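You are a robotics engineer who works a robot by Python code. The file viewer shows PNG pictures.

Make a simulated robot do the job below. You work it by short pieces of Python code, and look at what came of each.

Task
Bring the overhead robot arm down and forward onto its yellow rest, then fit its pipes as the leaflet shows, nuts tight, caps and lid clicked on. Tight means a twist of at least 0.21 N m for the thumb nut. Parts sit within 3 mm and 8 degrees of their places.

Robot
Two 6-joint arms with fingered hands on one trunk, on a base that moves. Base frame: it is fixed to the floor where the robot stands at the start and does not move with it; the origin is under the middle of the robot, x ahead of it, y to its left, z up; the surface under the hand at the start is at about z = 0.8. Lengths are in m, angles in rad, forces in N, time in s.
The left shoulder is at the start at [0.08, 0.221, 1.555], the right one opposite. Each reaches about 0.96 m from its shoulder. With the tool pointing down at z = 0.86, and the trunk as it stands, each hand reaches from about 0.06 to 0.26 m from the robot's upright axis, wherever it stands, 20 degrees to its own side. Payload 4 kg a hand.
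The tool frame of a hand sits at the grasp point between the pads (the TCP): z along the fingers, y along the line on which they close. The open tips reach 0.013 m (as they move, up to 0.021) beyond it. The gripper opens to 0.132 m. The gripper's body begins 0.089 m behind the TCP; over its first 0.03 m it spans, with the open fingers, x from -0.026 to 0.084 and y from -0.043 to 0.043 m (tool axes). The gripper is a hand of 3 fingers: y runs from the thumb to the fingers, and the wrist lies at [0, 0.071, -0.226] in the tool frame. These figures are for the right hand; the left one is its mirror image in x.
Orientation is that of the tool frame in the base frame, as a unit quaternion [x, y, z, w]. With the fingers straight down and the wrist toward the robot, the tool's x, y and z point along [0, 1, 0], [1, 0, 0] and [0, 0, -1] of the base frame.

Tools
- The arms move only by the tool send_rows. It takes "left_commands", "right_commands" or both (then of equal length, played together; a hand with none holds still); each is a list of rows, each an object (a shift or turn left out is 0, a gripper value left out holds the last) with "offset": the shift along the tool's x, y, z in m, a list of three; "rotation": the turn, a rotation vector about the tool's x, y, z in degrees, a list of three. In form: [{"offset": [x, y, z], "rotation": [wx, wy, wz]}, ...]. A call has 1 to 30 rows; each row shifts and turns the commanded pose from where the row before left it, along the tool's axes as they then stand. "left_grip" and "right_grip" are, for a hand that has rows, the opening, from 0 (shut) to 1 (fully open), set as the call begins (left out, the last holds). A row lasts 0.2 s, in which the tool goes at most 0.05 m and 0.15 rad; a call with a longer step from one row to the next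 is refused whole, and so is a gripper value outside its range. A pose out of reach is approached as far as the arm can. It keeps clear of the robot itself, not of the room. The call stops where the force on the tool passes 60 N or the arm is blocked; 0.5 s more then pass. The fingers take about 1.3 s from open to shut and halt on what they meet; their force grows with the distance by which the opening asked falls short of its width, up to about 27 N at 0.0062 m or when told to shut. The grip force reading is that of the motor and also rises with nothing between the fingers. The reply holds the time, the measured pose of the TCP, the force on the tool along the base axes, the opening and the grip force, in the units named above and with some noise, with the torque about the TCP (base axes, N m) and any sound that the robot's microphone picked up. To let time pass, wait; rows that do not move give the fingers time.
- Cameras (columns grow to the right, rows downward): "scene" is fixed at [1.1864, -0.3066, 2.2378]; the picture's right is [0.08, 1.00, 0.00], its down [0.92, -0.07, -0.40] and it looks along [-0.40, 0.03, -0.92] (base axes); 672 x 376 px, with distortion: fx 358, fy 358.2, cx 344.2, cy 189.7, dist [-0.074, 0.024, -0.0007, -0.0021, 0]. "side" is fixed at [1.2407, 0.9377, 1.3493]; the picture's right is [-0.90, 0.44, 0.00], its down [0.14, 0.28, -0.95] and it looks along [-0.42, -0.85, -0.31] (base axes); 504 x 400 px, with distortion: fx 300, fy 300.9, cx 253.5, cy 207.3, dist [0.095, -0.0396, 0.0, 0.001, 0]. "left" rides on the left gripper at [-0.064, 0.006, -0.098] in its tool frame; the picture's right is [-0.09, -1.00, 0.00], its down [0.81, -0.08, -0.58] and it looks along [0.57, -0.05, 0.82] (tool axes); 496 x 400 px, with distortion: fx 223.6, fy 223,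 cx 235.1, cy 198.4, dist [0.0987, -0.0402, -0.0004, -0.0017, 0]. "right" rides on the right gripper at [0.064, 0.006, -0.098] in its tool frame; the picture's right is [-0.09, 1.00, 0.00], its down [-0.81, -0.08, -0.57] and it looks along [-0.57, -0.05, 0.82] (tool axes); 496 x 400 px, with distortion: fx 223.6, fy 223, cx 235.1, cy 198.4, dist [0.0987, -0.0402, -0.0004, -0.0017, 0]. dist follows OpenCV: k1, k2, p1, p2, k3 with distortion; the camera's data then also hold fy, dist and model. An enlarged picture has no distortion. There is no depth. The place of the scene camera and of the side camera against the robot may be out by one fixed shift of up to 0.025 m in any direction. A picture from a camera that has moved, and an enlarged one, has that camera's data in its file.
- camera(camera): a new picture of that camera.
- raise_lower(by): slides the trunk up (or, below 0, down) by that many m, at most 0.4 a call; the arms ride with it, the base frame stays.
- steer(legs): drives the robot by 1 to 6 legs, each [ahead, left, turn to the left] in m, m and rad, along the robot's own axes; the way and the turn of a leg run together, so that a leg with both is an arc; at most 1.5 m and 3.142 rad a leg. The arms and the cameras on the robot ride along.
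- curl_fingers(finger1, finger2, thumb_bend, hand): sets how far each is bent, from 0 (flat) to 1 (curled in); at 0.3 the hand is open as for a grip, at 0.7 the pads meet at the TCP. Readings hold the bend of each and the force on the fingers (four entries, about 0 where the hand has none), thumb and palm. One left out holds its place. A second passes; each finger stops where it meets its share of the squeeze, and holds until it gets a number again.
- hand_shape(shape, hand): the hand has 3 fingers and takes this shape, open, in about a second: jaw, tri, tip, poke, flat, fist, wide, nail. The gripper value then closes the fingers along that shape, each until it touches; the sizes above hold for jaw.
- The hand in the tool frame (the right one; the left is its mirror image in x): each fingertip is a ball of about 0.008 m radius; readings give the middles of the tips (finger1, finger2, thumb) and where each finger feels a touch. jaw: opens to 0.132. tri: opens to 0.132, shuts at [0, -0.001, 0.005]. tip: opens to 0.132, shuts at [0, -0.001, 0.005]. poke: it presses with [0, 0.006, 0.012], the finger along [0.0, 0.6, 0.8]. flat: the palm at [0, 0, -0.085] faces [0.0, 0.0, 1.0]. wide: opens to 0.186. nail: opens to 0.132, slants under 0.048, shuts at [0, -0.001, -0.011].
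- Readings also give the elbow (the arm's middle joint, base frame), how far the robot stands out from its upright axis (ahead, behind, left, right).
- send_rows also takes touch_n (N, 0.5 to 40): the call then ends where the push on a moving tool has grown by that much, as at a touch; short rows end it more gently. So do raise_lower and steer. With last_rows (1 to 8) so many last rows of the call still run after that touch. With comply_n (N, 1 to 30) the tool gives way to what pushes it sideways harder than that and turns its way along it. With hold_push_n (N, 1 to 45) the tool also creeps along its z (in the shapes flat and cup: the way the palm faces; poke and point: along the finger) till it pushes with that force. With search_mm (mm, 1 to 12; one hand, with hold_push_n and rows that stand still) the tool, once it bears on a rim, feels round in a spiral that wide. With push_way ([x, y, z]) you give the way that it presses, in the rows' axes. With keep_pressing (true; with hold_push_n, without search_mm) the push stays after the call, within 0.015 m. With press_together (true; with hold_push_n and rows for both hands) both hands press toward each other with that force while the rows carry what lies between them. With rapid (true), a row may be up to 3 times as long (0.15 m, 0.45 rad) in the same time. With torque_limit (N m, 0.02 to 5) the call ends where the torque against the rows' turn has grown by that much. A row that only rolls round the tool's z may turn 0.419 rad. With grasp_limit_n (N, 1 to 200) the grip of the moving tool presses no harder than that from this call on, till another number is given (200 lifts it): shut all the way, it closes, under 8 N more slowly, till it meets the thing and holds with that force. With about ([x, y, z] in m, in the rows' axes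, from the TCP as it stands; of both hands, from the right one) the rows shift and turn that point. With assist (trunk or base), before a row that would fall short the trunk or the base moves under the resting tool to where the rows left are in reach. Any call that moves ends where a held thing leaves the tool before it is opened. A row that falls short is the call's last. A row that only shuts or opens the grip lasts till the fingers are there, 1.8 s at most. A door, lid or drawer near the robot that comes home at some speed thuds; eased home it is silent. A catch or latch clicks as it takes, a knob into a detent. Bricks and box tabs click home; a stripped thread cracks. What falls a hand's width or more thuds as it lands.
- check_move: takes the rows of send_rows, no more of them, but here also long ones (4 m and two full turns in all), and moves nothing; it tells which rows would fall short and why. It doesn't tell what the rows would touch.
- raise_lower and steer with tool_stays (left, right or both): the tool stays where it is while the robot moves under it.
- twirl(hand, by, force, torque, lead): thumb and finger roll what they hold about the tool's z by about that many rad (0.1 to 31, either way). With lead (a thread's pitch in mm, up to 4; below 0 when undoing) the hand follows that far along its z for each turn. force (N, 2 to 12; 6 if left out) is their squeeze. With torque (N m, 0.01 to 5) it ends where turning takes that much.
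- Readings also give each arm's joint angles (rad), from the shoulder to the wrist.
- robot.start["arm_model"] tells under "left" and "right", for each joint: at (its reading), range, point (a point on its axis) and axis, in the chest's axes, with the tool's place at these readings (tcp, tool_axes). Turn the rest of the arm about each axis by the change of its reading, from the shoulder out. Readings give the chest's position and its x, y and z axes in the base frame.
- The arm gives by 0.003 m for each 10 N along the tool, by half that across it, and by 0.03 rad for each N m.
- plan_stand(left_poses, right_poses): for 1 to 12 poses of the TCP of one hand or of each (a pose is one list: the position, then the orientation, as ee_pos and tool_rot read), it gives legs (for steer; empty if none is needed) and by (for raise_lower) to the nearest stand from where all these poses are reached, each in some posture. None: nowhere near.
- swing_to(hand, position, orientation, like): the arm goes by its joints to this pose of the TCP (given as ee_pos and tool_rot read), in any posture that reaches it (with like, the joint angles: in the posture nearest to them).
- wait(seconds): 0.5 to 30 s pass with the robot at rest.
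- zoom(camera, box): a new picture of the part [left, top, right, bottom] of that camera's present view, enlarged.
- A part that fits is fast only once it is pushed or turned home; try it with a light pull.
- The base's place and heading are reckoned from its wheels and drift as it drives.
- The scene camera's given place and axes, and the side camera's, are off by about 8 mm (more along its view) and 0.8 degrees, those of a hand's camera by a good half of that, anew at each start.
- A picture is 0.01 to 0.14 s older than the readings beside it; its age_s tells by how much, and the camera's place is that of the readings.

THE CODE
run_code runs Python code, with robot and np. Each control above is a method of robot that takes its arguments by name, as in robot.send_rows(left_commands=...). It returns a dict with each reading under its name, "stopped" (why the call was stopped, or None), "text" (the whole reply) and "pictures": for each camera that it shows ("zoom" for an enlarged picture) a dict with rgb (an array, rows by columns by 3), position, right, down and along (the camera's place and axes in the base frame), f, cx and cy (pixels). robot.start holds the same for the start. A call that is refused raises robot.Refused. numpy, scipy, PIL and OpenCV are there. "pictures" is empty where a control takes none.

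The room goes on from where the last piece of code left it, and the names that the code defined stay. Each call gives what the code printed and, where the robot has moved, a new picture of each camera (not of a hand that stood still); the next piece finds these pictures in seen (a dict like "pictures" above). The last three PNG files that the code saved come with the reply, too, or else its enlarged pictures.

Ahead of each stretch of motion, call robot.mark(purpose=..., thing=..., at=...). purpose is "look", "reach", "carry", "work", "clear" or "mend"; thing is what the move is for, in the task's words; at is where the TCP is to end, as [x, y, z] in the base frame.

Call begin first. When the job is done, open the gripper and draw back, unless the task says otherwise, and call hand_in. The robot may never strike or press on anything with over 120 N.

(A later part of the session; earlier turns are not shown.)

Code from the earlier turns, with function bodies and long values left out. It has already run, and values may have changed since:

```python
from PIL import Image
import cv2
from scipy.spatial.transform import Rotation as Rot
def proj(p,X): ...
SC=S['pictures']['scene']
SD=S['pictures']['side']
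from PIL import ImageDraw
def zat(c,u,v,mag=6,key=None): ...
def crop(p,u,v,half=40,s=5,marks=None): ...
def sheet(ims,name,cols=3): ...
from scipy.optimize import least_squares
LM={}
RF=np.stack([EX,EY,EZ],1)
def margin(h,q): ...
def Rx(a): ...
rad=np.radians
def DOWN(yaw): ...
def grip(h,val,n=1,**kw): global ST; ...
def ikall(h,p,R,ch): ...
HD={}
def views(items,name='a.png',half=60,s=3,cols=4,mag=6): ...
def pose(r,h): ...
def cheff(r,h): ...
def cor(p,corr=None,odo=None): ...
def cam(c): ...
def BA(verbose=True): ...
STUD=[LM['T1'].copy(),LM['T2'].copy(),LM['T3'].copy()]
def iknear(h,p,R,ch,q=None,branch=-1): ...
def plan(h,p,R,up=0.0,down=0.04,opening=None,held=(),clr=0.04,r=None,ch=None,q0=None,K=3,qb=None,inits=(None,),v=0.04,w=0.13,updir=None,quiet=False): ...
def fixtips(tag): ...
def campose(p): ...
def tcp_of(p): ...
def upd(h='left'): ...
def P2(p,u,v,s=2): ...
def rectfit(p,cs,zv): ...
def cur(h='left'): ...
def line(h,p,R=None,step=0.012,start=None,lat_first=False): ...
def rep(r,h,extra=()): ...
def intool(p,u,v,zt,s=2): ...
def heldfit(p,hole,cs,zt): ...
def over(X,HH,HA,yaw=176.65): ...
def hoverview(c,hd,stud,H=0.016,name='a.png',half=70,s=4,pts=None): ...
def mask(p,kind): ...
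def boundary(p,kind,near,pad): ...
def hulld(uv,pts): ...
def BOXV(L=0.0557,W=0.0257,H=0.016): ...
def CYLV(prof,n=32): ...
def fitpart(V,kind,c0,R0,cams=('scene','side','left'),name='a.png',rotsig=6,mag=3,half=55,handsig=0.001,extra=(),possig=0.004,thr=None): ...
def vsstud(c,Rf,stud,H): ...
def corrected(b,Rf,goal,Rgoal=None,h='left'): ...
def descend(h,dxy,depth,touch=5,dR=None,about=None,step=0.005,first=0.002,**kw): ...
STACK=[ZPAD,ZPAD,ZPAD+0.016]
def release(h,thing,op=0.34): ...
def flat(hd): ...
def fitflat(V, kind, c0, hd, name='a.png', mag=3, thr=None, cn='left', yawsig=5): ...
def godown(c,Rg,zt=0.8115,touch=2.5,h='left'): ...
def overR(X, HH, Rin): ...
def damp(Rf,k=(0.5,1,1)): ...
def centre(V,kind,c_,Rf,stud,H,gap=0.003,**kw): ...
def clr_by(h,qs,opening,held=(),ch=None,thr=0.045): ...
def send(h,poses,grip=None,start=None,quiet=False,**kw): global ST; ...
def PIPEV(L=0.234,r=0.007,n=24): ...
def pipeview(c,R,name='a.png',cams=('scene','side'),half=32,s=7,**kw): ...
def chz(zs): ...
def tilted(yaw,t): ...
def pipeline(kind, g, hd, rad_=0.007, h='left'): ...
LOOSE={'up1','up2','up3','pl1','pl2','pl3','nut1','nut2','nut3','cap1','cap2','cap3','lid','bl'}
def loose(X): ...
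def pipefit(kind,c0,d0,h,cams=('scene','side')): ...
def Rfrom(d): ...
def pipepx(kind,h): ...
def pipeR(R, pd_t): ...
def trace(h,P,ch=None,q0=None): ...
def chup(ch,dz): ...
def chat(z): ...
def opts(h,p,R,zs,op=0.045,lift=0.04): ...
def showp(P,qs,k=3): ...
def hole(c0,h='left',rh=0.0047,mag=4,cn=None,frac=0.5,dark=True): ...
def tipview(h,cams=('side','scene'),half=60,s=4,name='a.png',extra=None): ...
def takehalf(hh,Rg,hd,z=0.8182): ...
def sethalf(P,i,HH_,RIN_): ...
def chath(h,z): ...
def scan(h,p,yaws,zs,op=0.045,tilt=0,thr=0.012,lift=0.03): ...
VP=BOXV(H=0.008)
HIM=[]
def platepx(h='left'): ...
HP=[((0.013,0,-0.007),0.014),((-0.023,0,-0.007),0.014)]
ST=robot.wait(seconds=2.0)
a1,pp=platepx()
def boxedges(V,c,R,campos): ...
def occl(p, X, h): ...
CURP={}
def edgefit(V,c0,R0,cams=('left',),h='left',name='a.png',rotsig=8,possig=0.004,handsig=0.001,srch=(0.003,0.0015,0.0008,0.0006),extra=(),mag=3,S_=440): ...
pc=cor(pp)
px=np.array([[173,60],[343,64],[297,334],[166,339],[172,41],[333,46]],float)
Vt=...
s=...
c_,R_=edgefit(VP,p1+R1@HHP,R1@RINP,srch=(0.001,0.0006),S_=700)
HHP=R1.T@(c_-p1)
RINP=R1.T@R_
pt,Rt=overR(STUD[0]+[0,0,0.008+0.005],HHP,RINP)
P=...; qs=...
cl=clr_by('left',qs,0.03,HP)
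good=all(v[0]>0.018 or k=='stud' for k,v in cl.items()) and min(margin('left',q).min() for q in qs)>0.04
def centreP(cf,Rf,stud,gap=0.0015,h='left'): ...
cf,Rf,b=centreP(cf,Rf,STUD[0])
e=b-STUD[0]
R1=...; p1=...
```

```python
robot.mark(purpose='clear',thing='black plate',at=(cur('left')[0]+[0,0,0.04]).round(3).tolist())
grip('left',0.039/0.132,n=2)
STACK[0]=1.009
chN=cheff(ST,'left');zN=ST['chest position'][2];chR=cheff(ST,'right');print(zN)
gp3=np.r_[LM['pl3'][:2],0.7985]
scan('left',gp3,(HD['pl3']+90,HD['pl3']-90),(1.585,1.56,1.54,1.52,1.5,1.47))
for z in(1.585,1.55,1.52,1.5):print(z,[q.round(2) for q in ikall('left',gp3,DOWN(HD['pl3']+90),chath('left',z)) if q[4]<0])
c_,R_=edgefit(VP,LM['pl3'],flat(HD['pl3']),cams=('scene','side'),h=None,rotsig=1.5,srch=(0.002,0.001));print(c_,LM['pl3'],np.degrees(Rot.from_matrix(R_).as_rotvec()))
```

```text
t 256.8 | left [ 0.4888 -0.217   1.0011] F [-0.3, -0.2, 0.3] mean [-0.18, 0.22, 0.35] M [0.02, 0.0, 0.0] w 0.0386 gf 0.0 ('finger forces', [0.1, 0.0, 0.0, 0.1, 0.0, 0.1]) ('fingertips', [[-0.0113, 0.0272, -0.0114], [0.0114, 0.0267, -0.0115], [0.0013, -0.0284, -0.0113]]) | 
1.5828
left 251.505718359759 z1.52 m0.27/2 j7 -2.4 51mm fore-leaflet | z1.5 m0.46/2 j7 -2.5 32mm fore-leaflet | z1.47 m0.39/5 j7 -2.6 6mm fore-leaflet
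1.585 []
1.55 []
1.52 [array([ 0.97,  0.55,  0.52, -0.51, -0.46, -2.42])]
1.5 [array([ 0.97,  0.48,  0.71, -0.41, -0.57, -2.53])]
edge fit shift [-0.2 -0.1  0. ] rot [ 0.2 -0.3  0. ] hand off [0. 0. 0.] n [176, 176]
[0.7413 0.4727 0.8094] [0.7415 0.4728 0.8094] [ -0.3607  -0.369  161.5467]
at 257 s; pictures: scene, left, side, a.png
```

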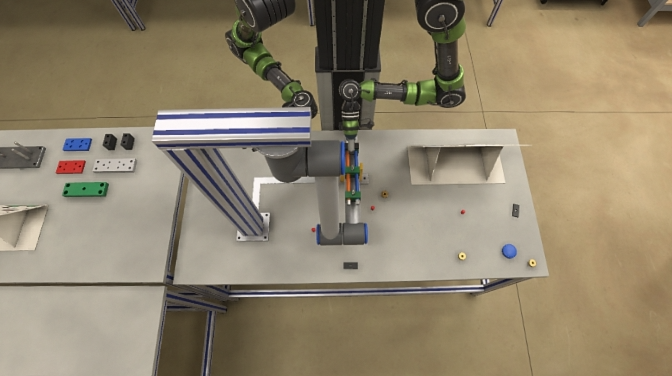

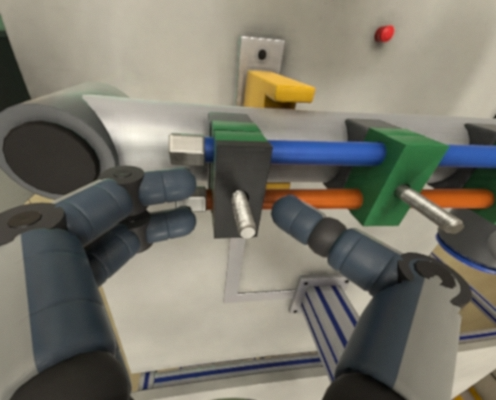

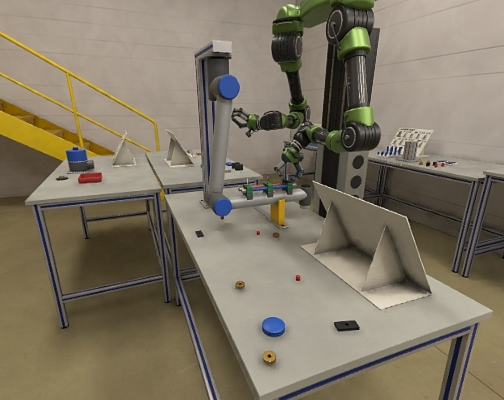

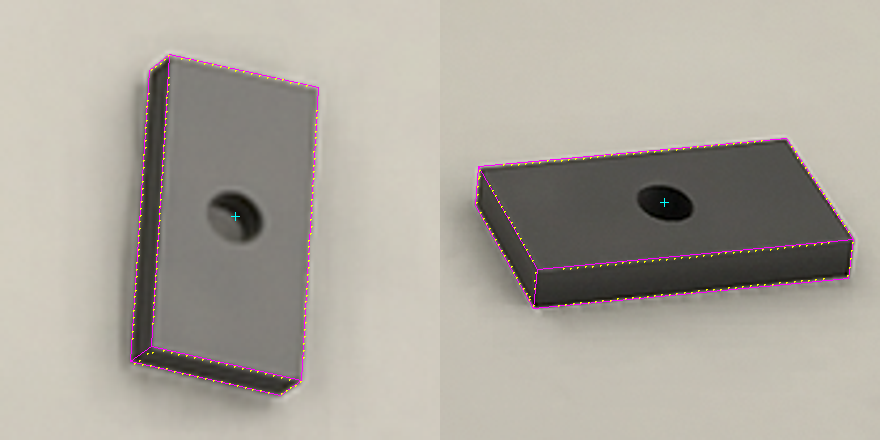

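```python
Rp3=DOWN(161.5+90);dzT=1.51-zN
P,qs=plan('left',gp3+[0,0,0.015-dzT],Rp3,up=0.04,down=0.0,opening=0.05,clr=0.045,qb=np.array([0.97,0.48,0.71,-0.41,-0.57,-2.53]),v=0.048,w=0.13,K=4)
print(clr_by('left',qs,0.05,thr=0.05));showp(P,qs,2)
pt,Rt=overR(STUD[1]+[0,0,0.008+0.005],HHP*[0,1,1],RINP)
for z in(1.51,1.55):
    q0=iknear('left',gp3+[0,0,0.024+z-1.51],Rp3,chath('left',z),qs[-1])
    P2_,qs2=plan('left',pt,Rt,up=0.0,down=0.012,opening=0.03,held=HP,clr=0.04,qb=np.array([-1.03,-0.34,2.24,-0.58,-1.51,-2.19]),ch=chath('left',z),q0=q0,v=0.04,w=0.12,K=4)
    print(clr_by('left',qs2,0.03,HP,ch=chath('left',z)));showp(P2_,qs2,3)
```

```text
rows 20 len 0.794 free (0.022, 0, 'finger', 'stud') all (0.014, 0, 'finger', 'stack') margin [0.28 0.52 0.14 2.02 0.14 0.46] |j6|min 0.59 qend [ 0.97  0.47  0.75 -0.4  -0.59 -2.54] zmax 1.077
{'leaflet': (0.044, 8, 'finger'), 'ovfore': (0.049, 0, 'finger'), 'stud': (0.02, 0, 'finger'), 'stack': (0.014, 0, 'finger'), 'pipes': (0.016, 0, 'finger'), 'column': (0.045, 10, 'elbow')}
   [ 0.489 -0.217  1.027] [-1.59 -0.44  2.16 -0.84 -1.71 -1.7 ] tilt 8 yaw 176
   [ 0.487 -0.145  1.067] [-1.52 -0.56  2.37 -0.78 -1.83 -1.8 ] tilt 7 yaw -180
   [ 0.51  -0.076  1.07 ] [-1.23 -0.63  2.4  -0.76 -1.85 -1.93] tilt 14 yaw -168
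   [ 0.552 -0.033  1.036] [-0.84 -0.56  2.25 -0.8  -1.75 -2.06] tilt 20 yaw -155
   [0.598 0.027 0.997] [-0.41 -0.45  2.05 -0.82 -1.59 -2.2 ] tilt 25 yaw -143
   [0.643 0.103 0.968] [-0.01 -0.32  1.87 -0.8  -1.41 -2.34] tilt 25 yaw -133
   [0.677 0.187 0.946] [ 0.32 -0.17  1.71 -0.73 -1.24 -2.44] tilt 22 yaw -125
   [0.701 0.275 0.923] [ 0.58 -0.02  1.5  -0.63 -1.07 -2.51] tilt 17 yaw -119
   [0.723 0.363 0.9  ] [ 0.77  0.17  1.22 -0.53 -0.88 -2.54] tilt 10 yaw -114
   [0.741 0.454 0.886] [ 0.94  0.41  0.84 -0.42 -0.64 -2.54] tilt 2 yaw -110
   [0.742 0.473 0.886] [ 0.97  0.47  0.75 -0.4  -0.59 -2.54] tilt 0 yaw -109
rows 21 len 0.776 free (0.005, 0, 'finger', 'loose') all (0.005, 20, 'held', 'stud') margin [0.72 0.81 0.14 2.13 0.2  0.15] |j6|min 0.73 qend [-1.14 -0.34  2.36 -0.73 -1.59 -2.19] zmax 1.062
{'table': (0.025, 0, 'finger'), 'leaflet': (0.036, 3, 'elbow'), 'stud': (0.005, 20, 'held'), 'stack': (0.026, 20, 'finger'), 'loose': (0.016, 0, 'finger'), 'pipes': (0.032, 20, 'finger'), 'otherarm': (0.039, 20, 'wrist')}
   [0.74  0.462 0.839] [ 0.95  0.41  0.93 -0.35 -0.73 -2.62] tilt 2 yaw -109
   [0.729 0.375 0.918] [ 0.85  0.21  1.47 -0.25 -1.17 -2.8 ] tilt 9 yaw -115
   [0.709 0.268 0.966] [ 0.66 -0.01  1.87 -0.32 -1.35 -2.85] tilt 11 yaw -125
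   [0.687 0.154 0.995] [ 0.32 -0.22  2.14 -0.48 -1.45 -2.78] tilt 15 yaw -135
   [0.656 0.045 1.031] [-0.13 -0.32  2.32 -0.61 -1.64 -2.69] tilt 19 yaw -149
   [ 0.622 -0.064  1.061] [-0.63 -0.34  2.43 -0.7  -1.8  -2.56] tilt 17 yaw -165
   [ 0.6   -0.181  1.058] [-1.04 -0.33  2.41 -0.73 -1.7  -2.32] tilt 8 yaw -180
   [ 0.589 -0.221  1.042] [-1.14 -0.34  2.36 -0.73 -1.59 -2.19] tilt 7 yaw 176
rows 21 len 0.754 free (0.015, 40, 'held', 'stud') all (0.005, 20, 'held', 'stud') margin [0.72 0.67 0.14 2.13 0.41 0.35] |j6|min 0.69 qend [-1.14 -0.37  2.26 -0.74 -1.5  -2.11] zmax 1.071
{'stud': (0.005, 20, 'held'), 'stack': (0.026, 20, 'finger'), 'loose': (0.044, 0, 'finger'), 'pipes': (0.032, 20, 'finger'), 'column': (0.04, 10, 'elbow'), 'otherarm': (0.041, 20, 'wrist')}
   [0.742 0.452 0.866] [ 0.93  0.39  0.92 -0.39 -0.69 -2.59] tilt 2 yaw -110
   [0.728 0.343 0.9  ] [ 0.74  0.1   1.41 -0.46 -0.95 -2.64] tilt 9 yaw -118
   [0.71  0.235 0.939] [ 0.5  -0.12  1.76 -0.54 -1.12 -2.64] tilt 14 yaw -127
   [0.685 0.13  0.978] [ 0.17 -0.28  2.01 -0.62 -1.3  -2.59] tilt 18 yaw -138
   [0.652 0.03  1.025] [-0.23 -0.41  2.24 -0.67 -1.48 -2.51] tilt 17 yaw -151
   [ 0.612 -0.069  1.069] [-0.68 -0.48  2.42 -0.67 -1.6  -2.38] tilt 11 yaw -167
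   [ 0.597 -0.183  1.063] [-1.05 -0.4   2.35 -0.72 -1.56 -2.2 ] tilt 7 yaw 179
   [ 0.589 -0.221  1.042] [-1.14 -0.37  2.26 -0.74 -1.5  -2.11] tilt 7 yaw 176
at 257 s; pictures: none, as the robot has not moved
```

```python
robot.mark(purpose='reach',thing='black plate',at=gp3.round(3).tolist())
send('left',P)
if not ST['stopped']:
    ST=robot.raise_lower(by=round(dzT+0.002,3));rep(ST,'left',('fingertips',));print(ST['chest position'])
    cH,RH=edgefit(VP,LM['pl3'],flat(161.5),rotsig=1.0,possig=0.002);p1,R1=cur('left');print(p1,cH,np.degrees(Rot.from_matrix(RH).as_rotvec()))
    HIM.clear();hh=hole(LM['pl3'],rh=0.0045);print(hh)
```

```text
t 261.7 | left [0.7385 0.4743 0.8882] F [0.1, 0.5, 0.2] mean None M [-0.02, 0.0, -0.02] w 0.0388 gf 0.1 | 
   at [0.7392 0.4741 0.8892] err [-2.3  1.3  2.9] mm [-0.02  0.37  0.06] deg
t 263.3 | left [0.7385 0.4744 0.8185] F [0.3, -0.8, -1.1] mean None M [0.01, 0.0, 0.01] w 0.0388 gf 0.1 ('fingertips', [[-0.0113, 0.0272, -0.0114], [0.0114, 0.0267, -0.0115], [0.0013, -0.0284, -0.0113]]) | 
[0.3089, -0.2056, 1.5114]
edge fit shift [-0.9  0.2 -2.9] rot [0.  0.3 0.1] hand off [0. 0. 0.] n [130]
[0.7391 0.4737 0.8173] [0.7406 0.473  0.8065] [  0.3959   0.0369 161.5571]
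[0.7388 0.4736 0.8094]
at 263 s; pictures: scene, right, left, side, a.png
```

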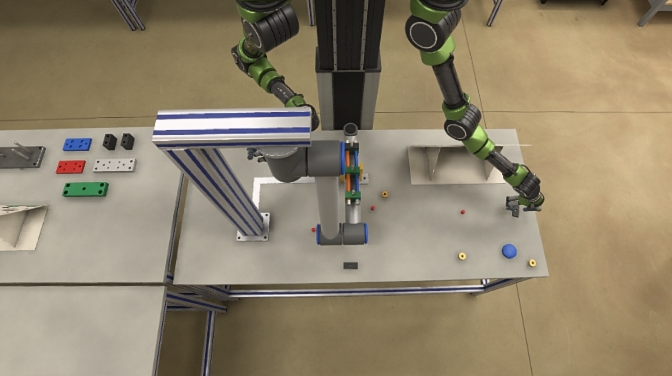

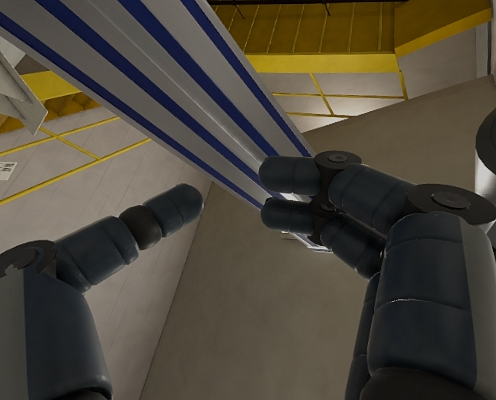

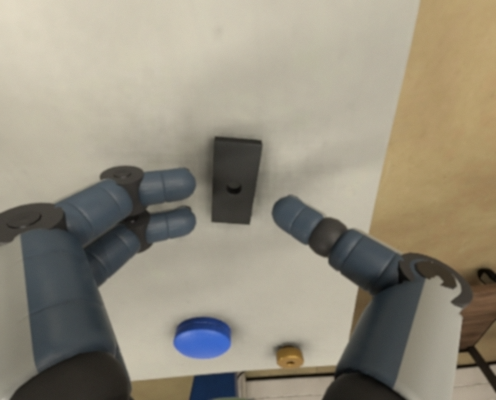

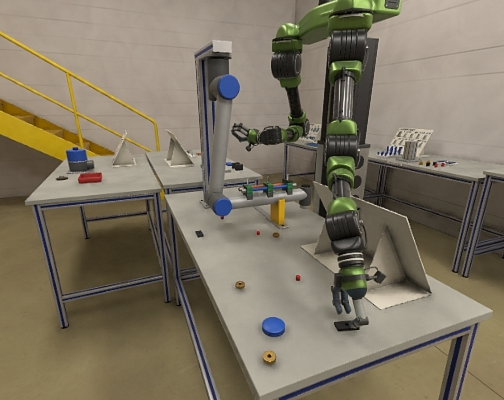

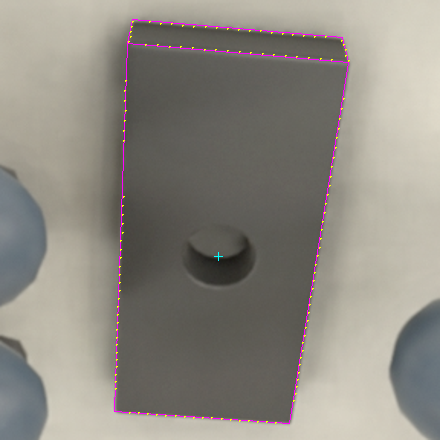

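```python
def takeplate(gpt,Rg,cpl,zt=0.7945,ymax=0.003,ynom=0.0):
    p0,R0=cur('left');P=line('left',np.r_[gpt[:2],0.805],Rg,step=0.005,start=(p0,R0),lat_first=True)+[(np.r_[gpt[:2],z],Rg) for z in np.arange(0.803,zt-0.001,-0.002)]
    send('left',P,start=(p0,R0),touch_n=2.5)
    p1,R1=cur('left');HIM.clear();h2=hole(cpl,rh=0.0045);e=R1.T@(h2-p1);print('hole in tool',e)
    if not(p1[2]<0.802 and abs(e[1]-ynom)<ymax):print('not closing');return False
    grip('left',0,n=2,grasp_limit_n=7,hold_push_n=3);print(ST['left_touch'])
    return ST['left_width']>0.017
def inhand(HH0,RIN0):
    p1,R1=cur('left');c_,R_=edgefit(VP,p1+R1@HH0,R1@RIN0,srch=(0.003,0.002,0.001,0.0006),S_=600,rotsig=5)
    H_=R1.T@(c_-p1);RI=R1.T@R_;print('in hand',H_,np.degrees(Rot.from_matrix(RI@np.diag([-1,1,-1.])).as_rotvec()));return H_,RI
HHP0=HHP*[0,1,1];RINP0=RINP.copy()
if takeplate(np.array([0.7402,0.4731]),DOWN(251.55),LM['pl3']):
    robot.mark(purpose='carry',thing='black plate',at=np.r_[STUD[1][:2],1.001].round(3).tolist())
    p1,R1=cur('left');send('left',[(p1+[0,0,0.008*k],R1) for k in(1,2,3)],start=(p1,R1))
    print(ST['left_finger forces'],ST['left_touch'],ST['left_fingertips']);LOOSE.discard('pl3')
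    HHP,RINP=inhand(HHP0,RINP0)
```

```text
t 265.7 | left [0.7395 0.4735 0.7986] F [0.4, -0.5, 1.2] mean None M [0.02, 0.02, -0.01] w 0.0387 gf 0.2 | stopped in row 8 (left hand): the force on the tool changed by as much as was asked; the commanded pose now lies on the row's line, as far along as the tool got
   at [0.7406 0.4727 0.7981] err [ 0.4 -0.4  3.1] mm [ 0.47 -0.17 -0.04] deg
hole in tool [-0.001   0.0007 -0.0113]
t 268.0 | left [0.7389 0.473  0.7973] F [1.4, 1.5, 3.2] mean [0.02, 0.67, 2.98] M [0.06, 0.03, 0.0] w 0.0236 gf 7.2 ('finger forces', [2.9, 2.9, 0.0, 0.0, 7.9, 0.0]) ('fingertips', [[-0.0122, 0.0191, -0.011], [0.0124, 0.0193, -0.0112], [0.0006, -0.0187, -0.0127]]) | 
[[-0.0109, 0.0129, -0.0106], [0.0125, 0.0131, -0.0112], [-0.0002, -0.014, -0.0092]]
t 269.1 | left [0.7365 0.4732 0.809 ] F [1.3, 1.1, 0.8] mean None M [-0.01, 0.02, -0.02] w 0.0082 gf 0.1 | stopped in row 3 (left hand): the held thing left the tool; the commanded pose is now the measured one
   at [0.7393 0.4726 0.8085] err [ -1.7  -1.4 -12.6] mm [-0.14  0.13  0.07] deg
Traceback (most recent call last):
  File "code133", line 15, in <module>
    print(ST['left_finger forces'],ST['left_touch'],ST['left_fingertips']);LOOSE.discard('pl3')
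                                   ~~^^^^^^^^^^^^^^
KeyError: 'left_touch'
at 269 s; pictures: scene, left, side, 853_zoom.png
```

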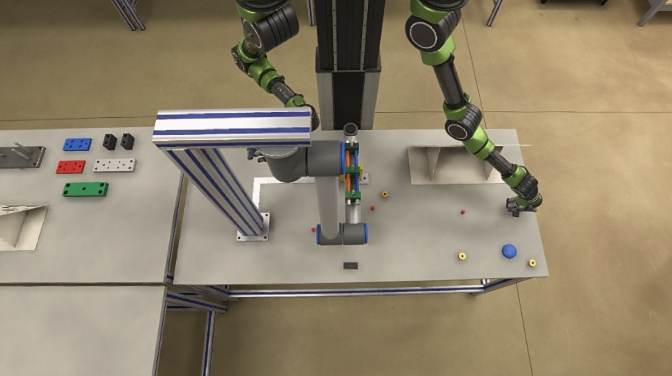

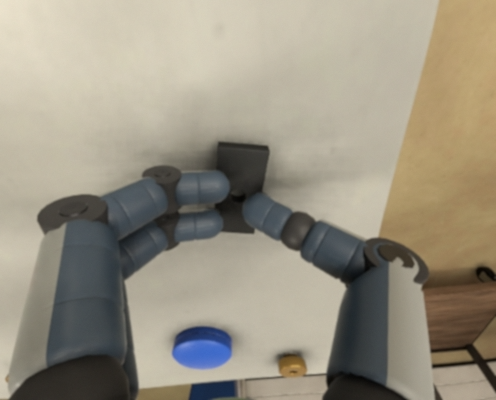

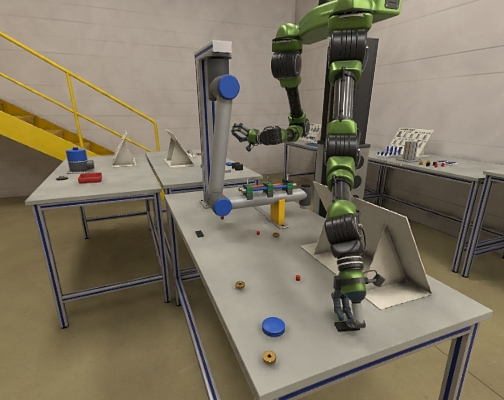

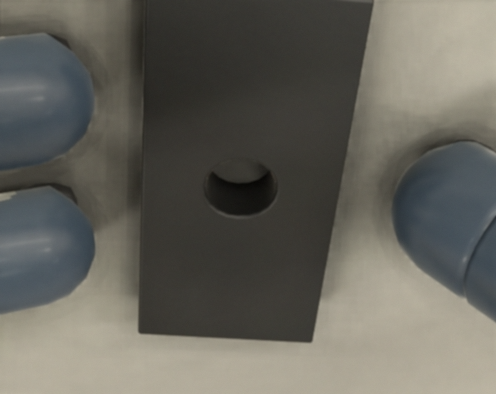

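```python
robot.mark(purpose='mend',thing='black plate',at=[0.7405,0.473,0.8135])
c3p,R3p=edgefit(VP,LM['pl3'],flat(161.5),cams=('scene','side'),rotsig=4,srch=(0.003,0.002,0.001),name='b.png');print(c3p,np.degrees(Rot.from_matrix(R3p).as_rotvec()))
p1,R1=cur('left');Rg=tilted(251.5,2.0)
send('left',line('left',np.r_[c3p[:2],0.834],Rg,step=0.009),grip=0.03/0.132)
ST=robot.hand_shape(shape='tip',hand='left');rep(ST,'left',('fingertips','bend'))
cH,RH=edgefit(VP,np.r_[c3p[:2],0.8085],R3p,rotsig=1.5,possig=0.002);print(cH,np.degrees(Rot.from_matrix(RH).as_rotvec()))
```

```text
edge fit shift [-0.3  1.1  0.1] rot [ 0.9 -0.2 -0. ] hand off [0. 0. 0.] n [91, 127]
[0.7412 0.4739 0.8095] [ -0.0139  -1.3147 161.4692]
t 270.5 | left [0.7385 0.4734 0.8354] F [0.3, 0.1, 0.2] mean None M [0.01, 0.0, 0.04] w 0.0295 gf 0.0 | 
   at [0.7402 0.4734 0.835 ] err [-1.  -0.5  1. ] mm [0.21 0.19 0.09] deg
t 271.4 | left [0.7385 0.4731 0.8354] F [-0.4, 0.4, -0.7] mean None M [0.0, -0.01, 0.01] w 0.1288 gf 0.1 ('fingertips', [[-0.0125, 0.071, 0.0064], [0.0122, 0.0696, 0.0063], [0.0002, -0.0736, 0.004]]) ('bend', [0.32, 0.32, 0.31]) | 
edge fit shift [-1.1 -0.3  0.2] rot [-0.3  0.7 -0.1] hand off [0. 0. 0.] n [135]
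[0.7401 0.4736 0.8087] [  0.9482  -0.6652 161.3249]
at 271 s; pictures: scene, left, side, b.png, a.png
```

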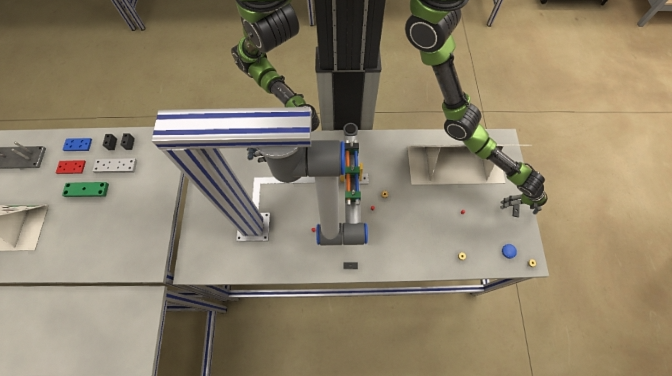

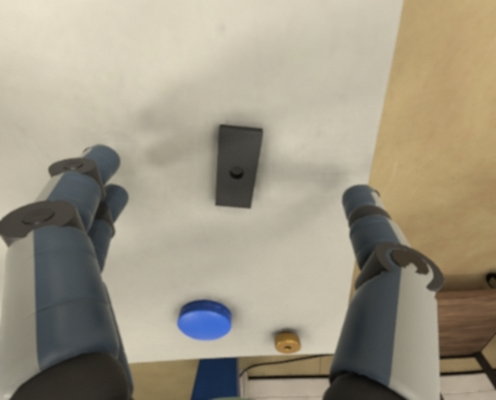

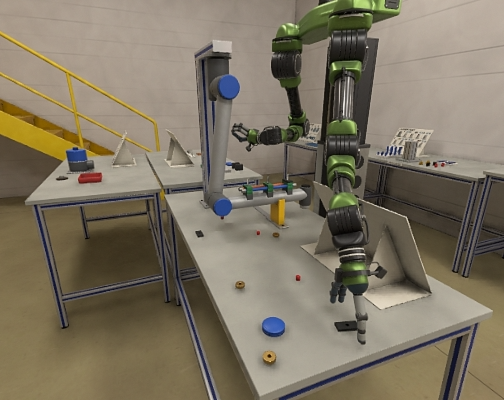

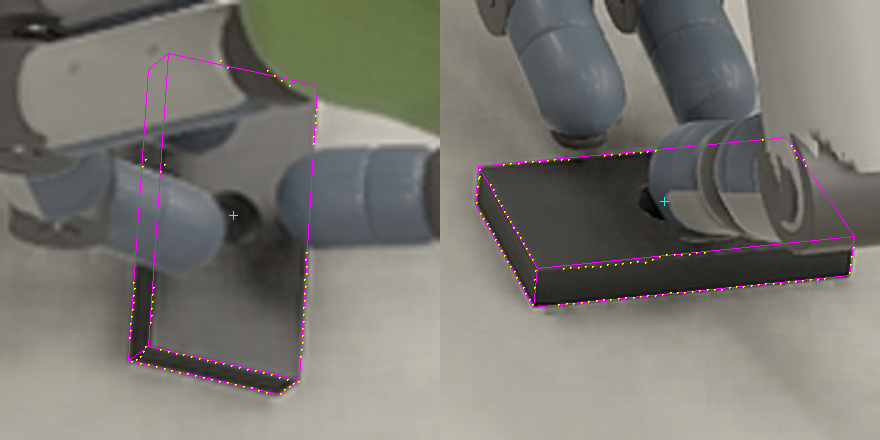

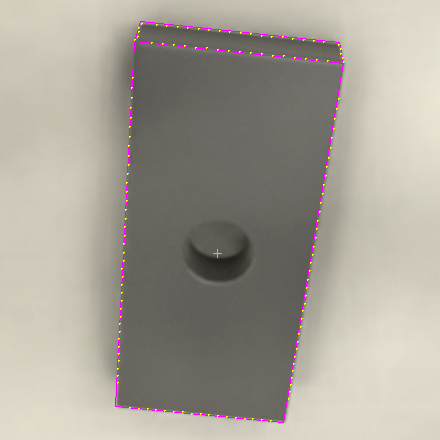

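```python
gpt=np.array([0.7403,0.4736]);p0,R0=cur('left')
P=[(np.r_[gpt,z],Rg) for z in(0.833,0.831,0.829,0.826,0.823,0.820,0.818,0.816,0.814,0.812,0.810,0.808)]
send('left',P,start=(p0,R0),grip=0.034/0.132,touch_n=4)
print(ST['left_fingertips'],ST.get('left_touch'),ST['left_finger forces'])
p1,R1=cur('left');HIM.clear();h2=hole(np.r_[gpt,0.809],rh=0.0045);e=R1.T@(h2-p1);print('hole in tool',e)
tipview('left',half=70,s=5,extra=np.r_[c3p[:2],0.8094]+VP@flat(161.5).T)
```

```text
t 274.1 | left [0.7403 0.475  0.815 ] F [0.6, -0.4, 1.1] mean None M [0.03, -0.04, -0.01] w 0.0341 gf 0.1 | stopped in row 11 (left hand): the force on the tool changed by as much as was asked; the commanded pose now lies on the row's line, as far along as the tool got
   at [0.7407 0.4738 0.8149] err [0.4 0.2 6.9] mm [ 0.08 -0.28  0.08] deg
[[-0.0118, 0.0247, 0.0051], [0.0116, 0.0247, 0.0048], [0.0005, -0.0261, 0.0047]] [None, None, [-0.002, -0.0276, 0.015]] [0.0, 0.0, 0.1, 0.0, 1.3, 0.0]
hole in tool [-0.0014  0.0007  0.0059]
tips [[0.7216, 0.4539, 0.8105], [0.7438, 0.4465, 0.8109], [0.7494, 0.4982, 0.8093]]
at 274 s; pictures: scene, left, side, a.png
```

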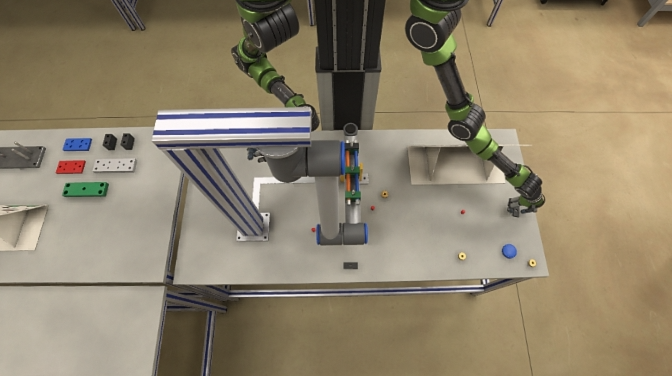

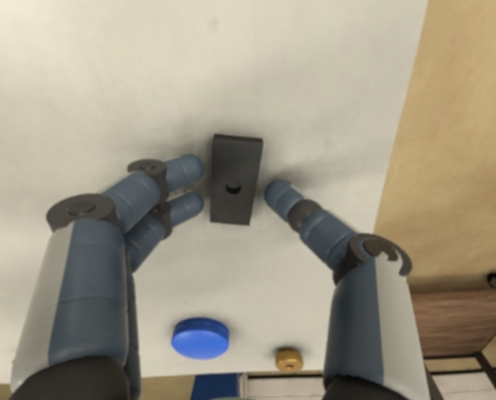

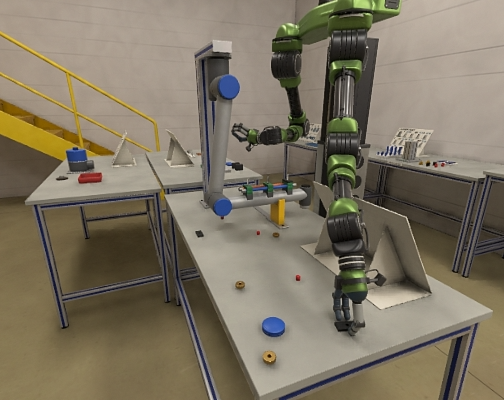

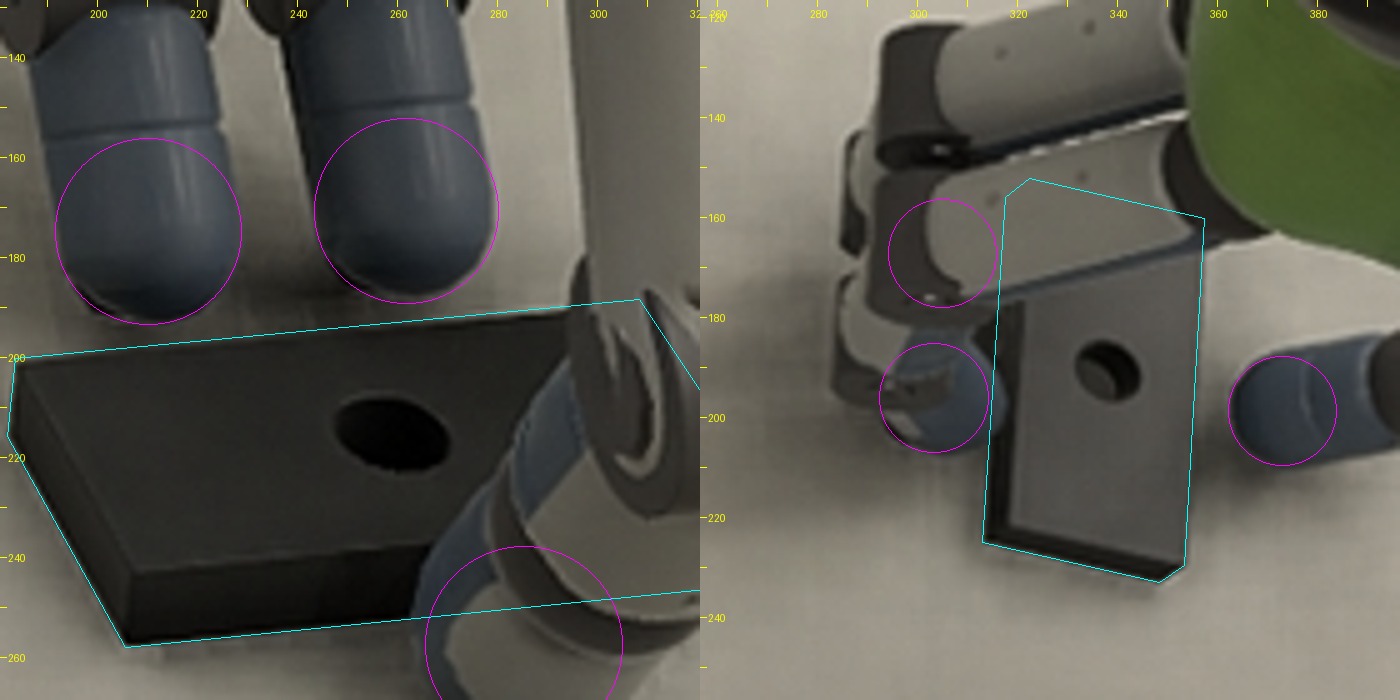

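```python
p1,R1=cur('left');zt3=p1[2]
tg=p1+R1[:,0]*0.0046+R1[:,1]*0.0007;tg[2]=zt3+0.0040
send('left',[(p1+[0,0,0.003],R1),(tg,R1)],start=(p1,R1))
p2,R2=cur('left');print('raised',p2[2]-zt3,pose(ST,'left')[0][2])
c_,R_=edgefit(VP,np.r_[gpt,0.8085],flat(161.5),rotsig=1,possig=0.003);print('plate in tool',R2.T@(c_-p2))
tipview('left',half=70,s=5,extra=np.r_[c3p[:2],0.8094]+VP@flat(161.5).T,name='b.png')
```

```text
t 275.0 | left [0.7452 0.4714 0.8193] F [0.5, 0.3, 0.3] mean None M [-0.04, 0.02, 0.01] w 0.035 gf 0.1 | 
   at [0.7462 0.4725 0.8192] err [1.4 0.8 0.4] mm [-0.08 -0.05 -0.02] deg
raised 0.004374485848359644 0.8193
edge fit shift [0.9 0.6 0. ] rot [ 0.   0.3 -0.2] hand off [0. 0. 0.] n [127]
plate in tool [-0.0054 -0.0004  0.0107]
tips [[0.7272, 0.4526, 0.8149], [0.7494, 0.4452, 0.8153], [0.7548, 0.4981, 0.8142]]
at 275 s; pictures: scene, left, side, a.png, b.png
```

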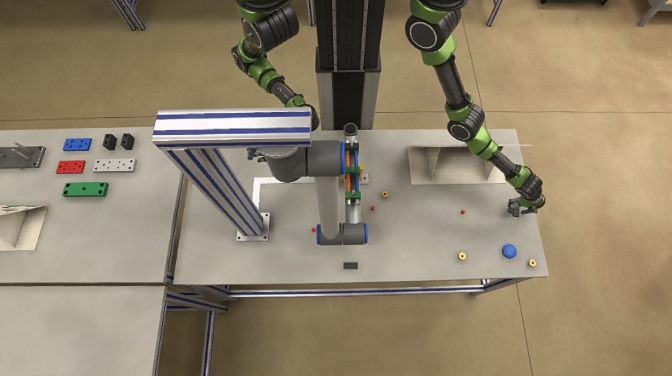

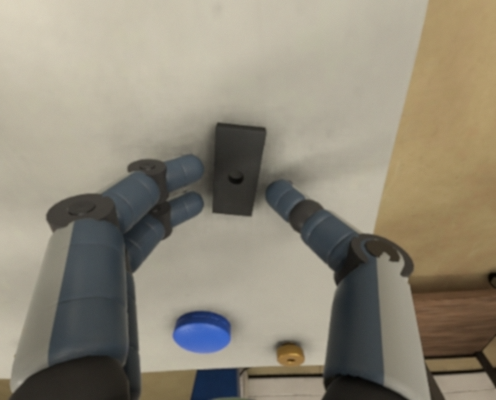

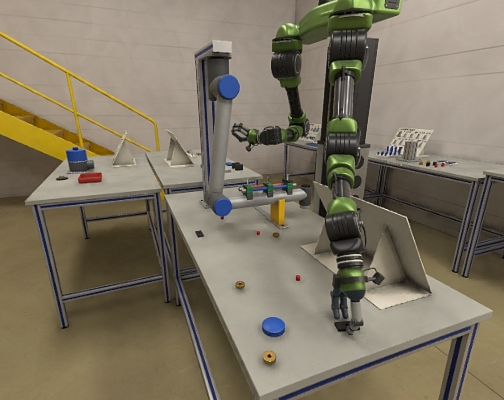

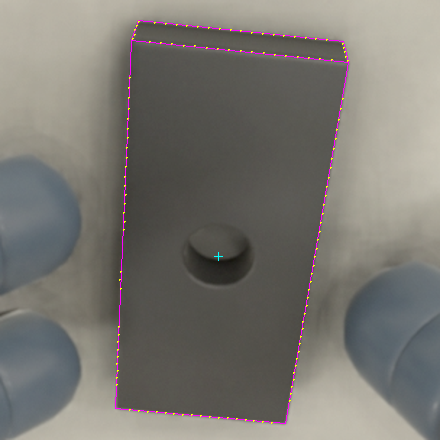

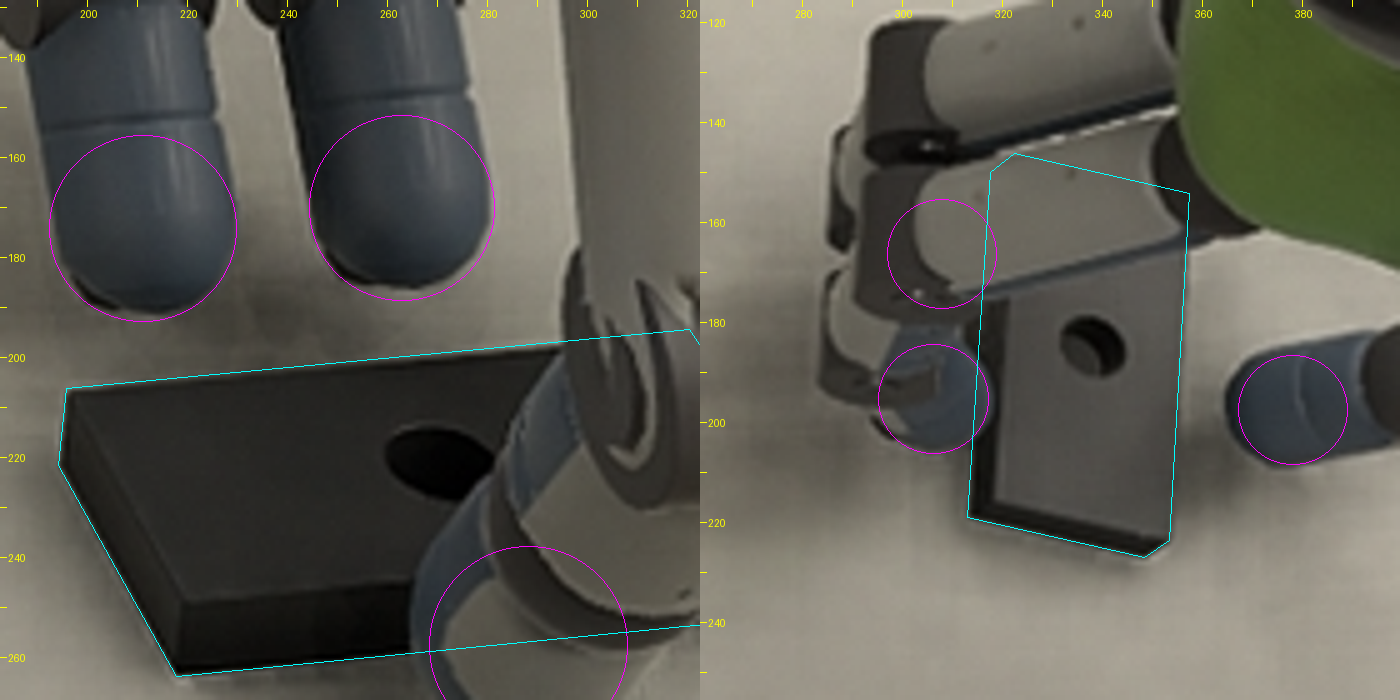

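```python
grip('left',0,n=3,grasp_limit_n=8);print(ST.get('left_touch'))
p2,R2=cur('left');c_,R_=edgefit(VP,np.r_[gpt,0.8085],flat(161.5),rotsig=2,possig=0.003,S_=700);print('plate in tool',R2.T@(c_-p2),np.degrees(Rot.from_matrix(R2.T@R_@np.diag([-1,1,-1.])).as_rotvec()))
```

```text
t 276.6 | left [0.7455 0.4716 0.82  ] F [1.0, 0.4, 3.3] mean [0.06, -0.21, 1.24] M [0.01, -0.05, -0.02] w 0.0136 gf 8.0 ('finger forces', [3.1, 2.9, 0.2, 0.0, 7.3, 0.1]) ('fingertips', [[-0.012, 0.0143, 0.0051], [0.0125, 0.0139, 0.0044], [-0.0005, -0.0127, 0.0024]]) | 
[[-0.0123, 0.0126, 0.0127], [0.0127, 0.0121, 0.0136], [-0.0018, -0.0144, 0.0125]]
edge fit shift [ 1.   1.6 -0.2] rot [-0.1  0.3  0.1] hand off [0. 0. 0.] n [89]
plate in tool [-0.006  -0.0008  0.012 ] [ 1.6299 -0.4199  0.1107]
at 277 s; pictures: scene, left, side, a.png
```

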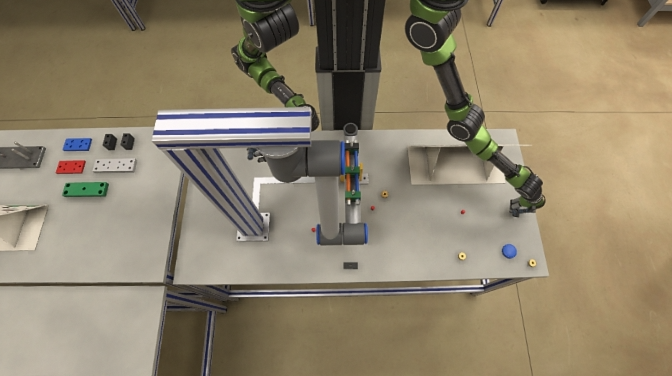

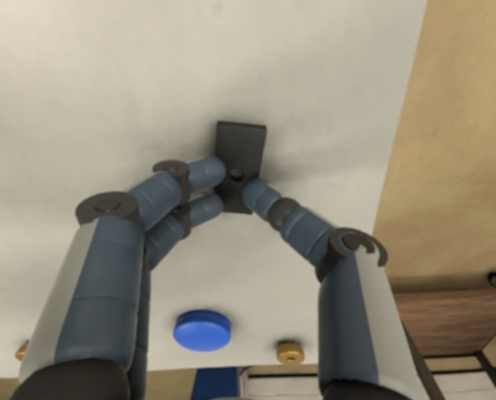

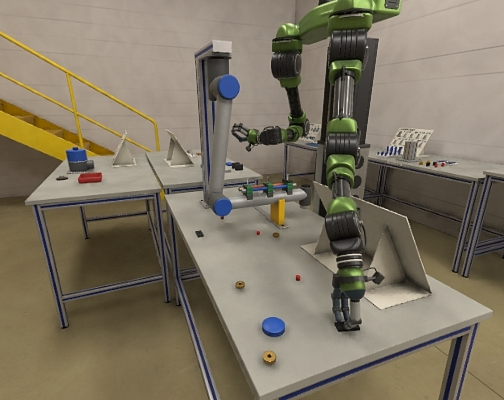

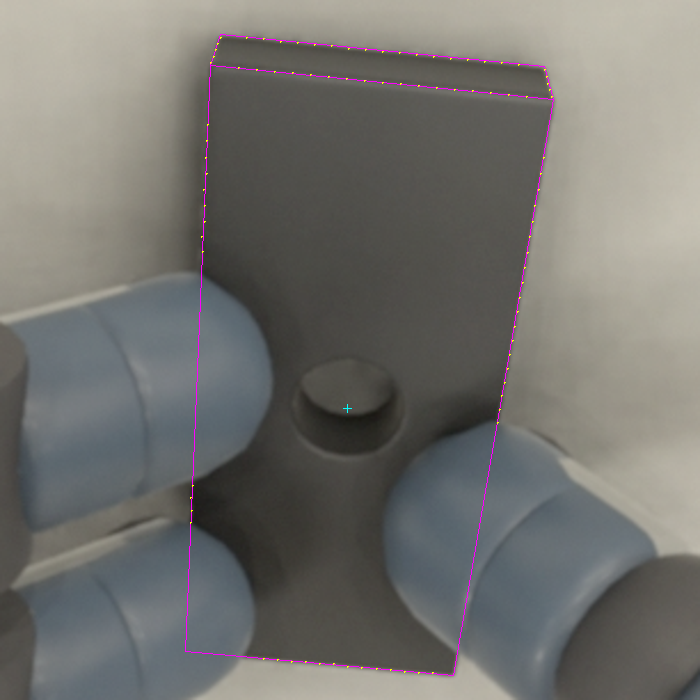

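```python
X=p2+R2@np.array([0,-0.014,0.0125]);pz=zat('side',*proj(cor(SD),X)[0],6);w=proj(cor(pz),X)[0]
pz2=dict(pz);pz2['rgb']=(255*(pz['rgb']/255.)**0.55).astype(np.uint8);crop(pz2,*w,half=55,s=9,marks=[w]).save('a.png')
print(np.linalg.norm(X-cor(pz)['position'])/pz['f']*1000,'mm/px')
```

```text
0.4669396830293394 mm/px
at 277 s; pictures: a.png
```

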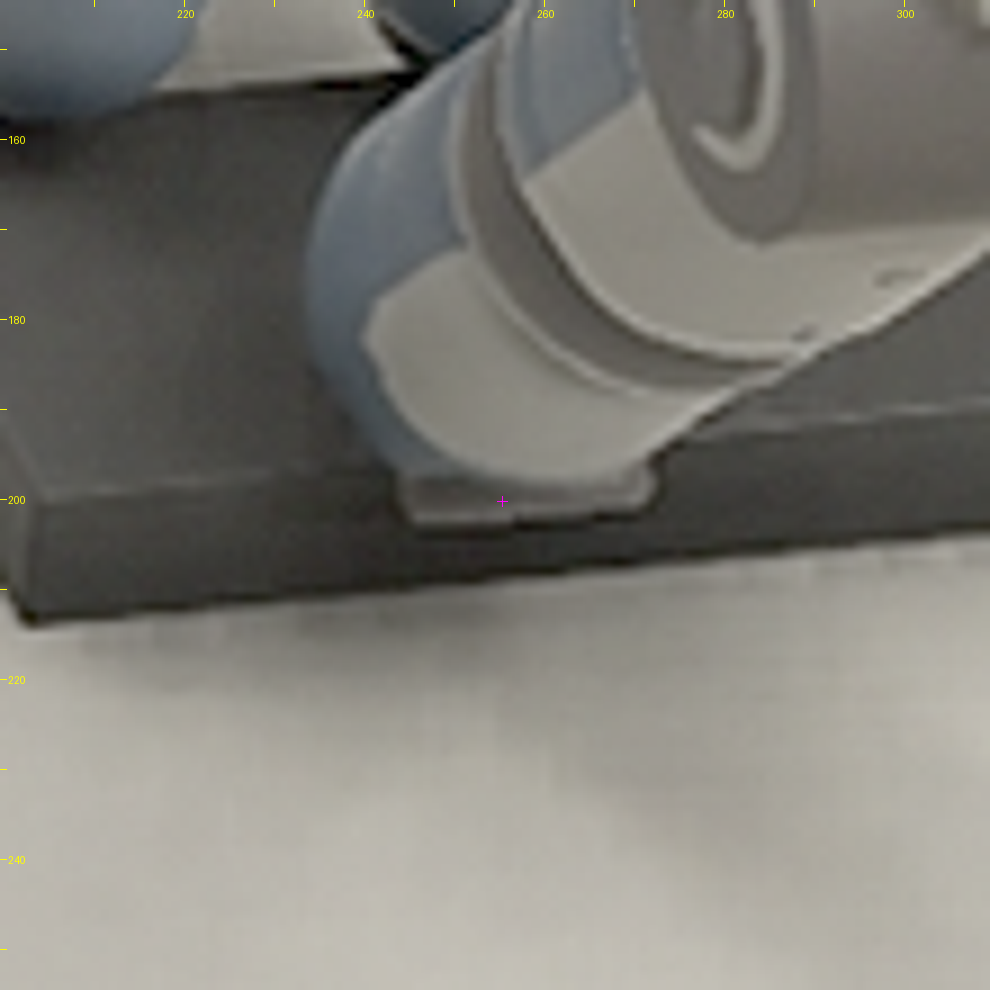

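```python
robot.mark(purpose='carry',thing='black plate',at=np.r_[STUD[1][:2],1.021].round(3).tolist())
ref,_=platepx()
p1,R1=cur('left');send('left',[(p1+[0,0,z],R1) for z in(0.001,0.003,0.006,0.010,0.014,0.018)],start=(p1,R1))
print(ST['left_finger forces'],ST.get('left_touch'),ST['left_fingertips'])
now,_=platepx();sheet([Image.fromarray(ref),Image.fromarray(now),Image.fromarray(np.clip(128+3*(now.astype(int)-ref),0,255).astype(np.uint8))],'b.png',3)
if not ST['stopped']:
    LOOSE.discard('pl3');HHP,RINP=inhand(np.array([-0.006,-0.0008,0.012]),Rx(rad(1.6))@np.diag([-1,1,-1.]))
```

```text
t 278.3 | left [0.7447 0.4713 0.8391] F [0.4, 0.9, 0.4] mean None M [0.01, -0.01, 0.02] w 0.0129 gf 8.1 | 
   at [0.745  0.4713 0.838 ] err [-1.7 -1.6 -0.3] mm [-0.02 -0.05 -0.06] deg
[3.0, 2.5, 0.1, 0.0, 6.0, 0.0] [[-0.0124, 0.012, 0.0136], [0.0122, 0.0123, 0.0136], [-0.0014, -0.0144, 0.0132]] [[-0.0125, 0.0125, 0.0042], [0.0116, 0.0133, 0.0048], [-0.0005, -0.0127, 0.0024]]
edge fit shift [ 0.1  0.3 -0. ] rot [-0.5  0.9 -0. ] hand off [0. 0. 0.] n [86]
in hand [-0.006  -0.0012  0.012 ] [ 0.8881 -0.6991  0.0041]
at 278 s; pictures: scene, left, side, b.png, a.png
```

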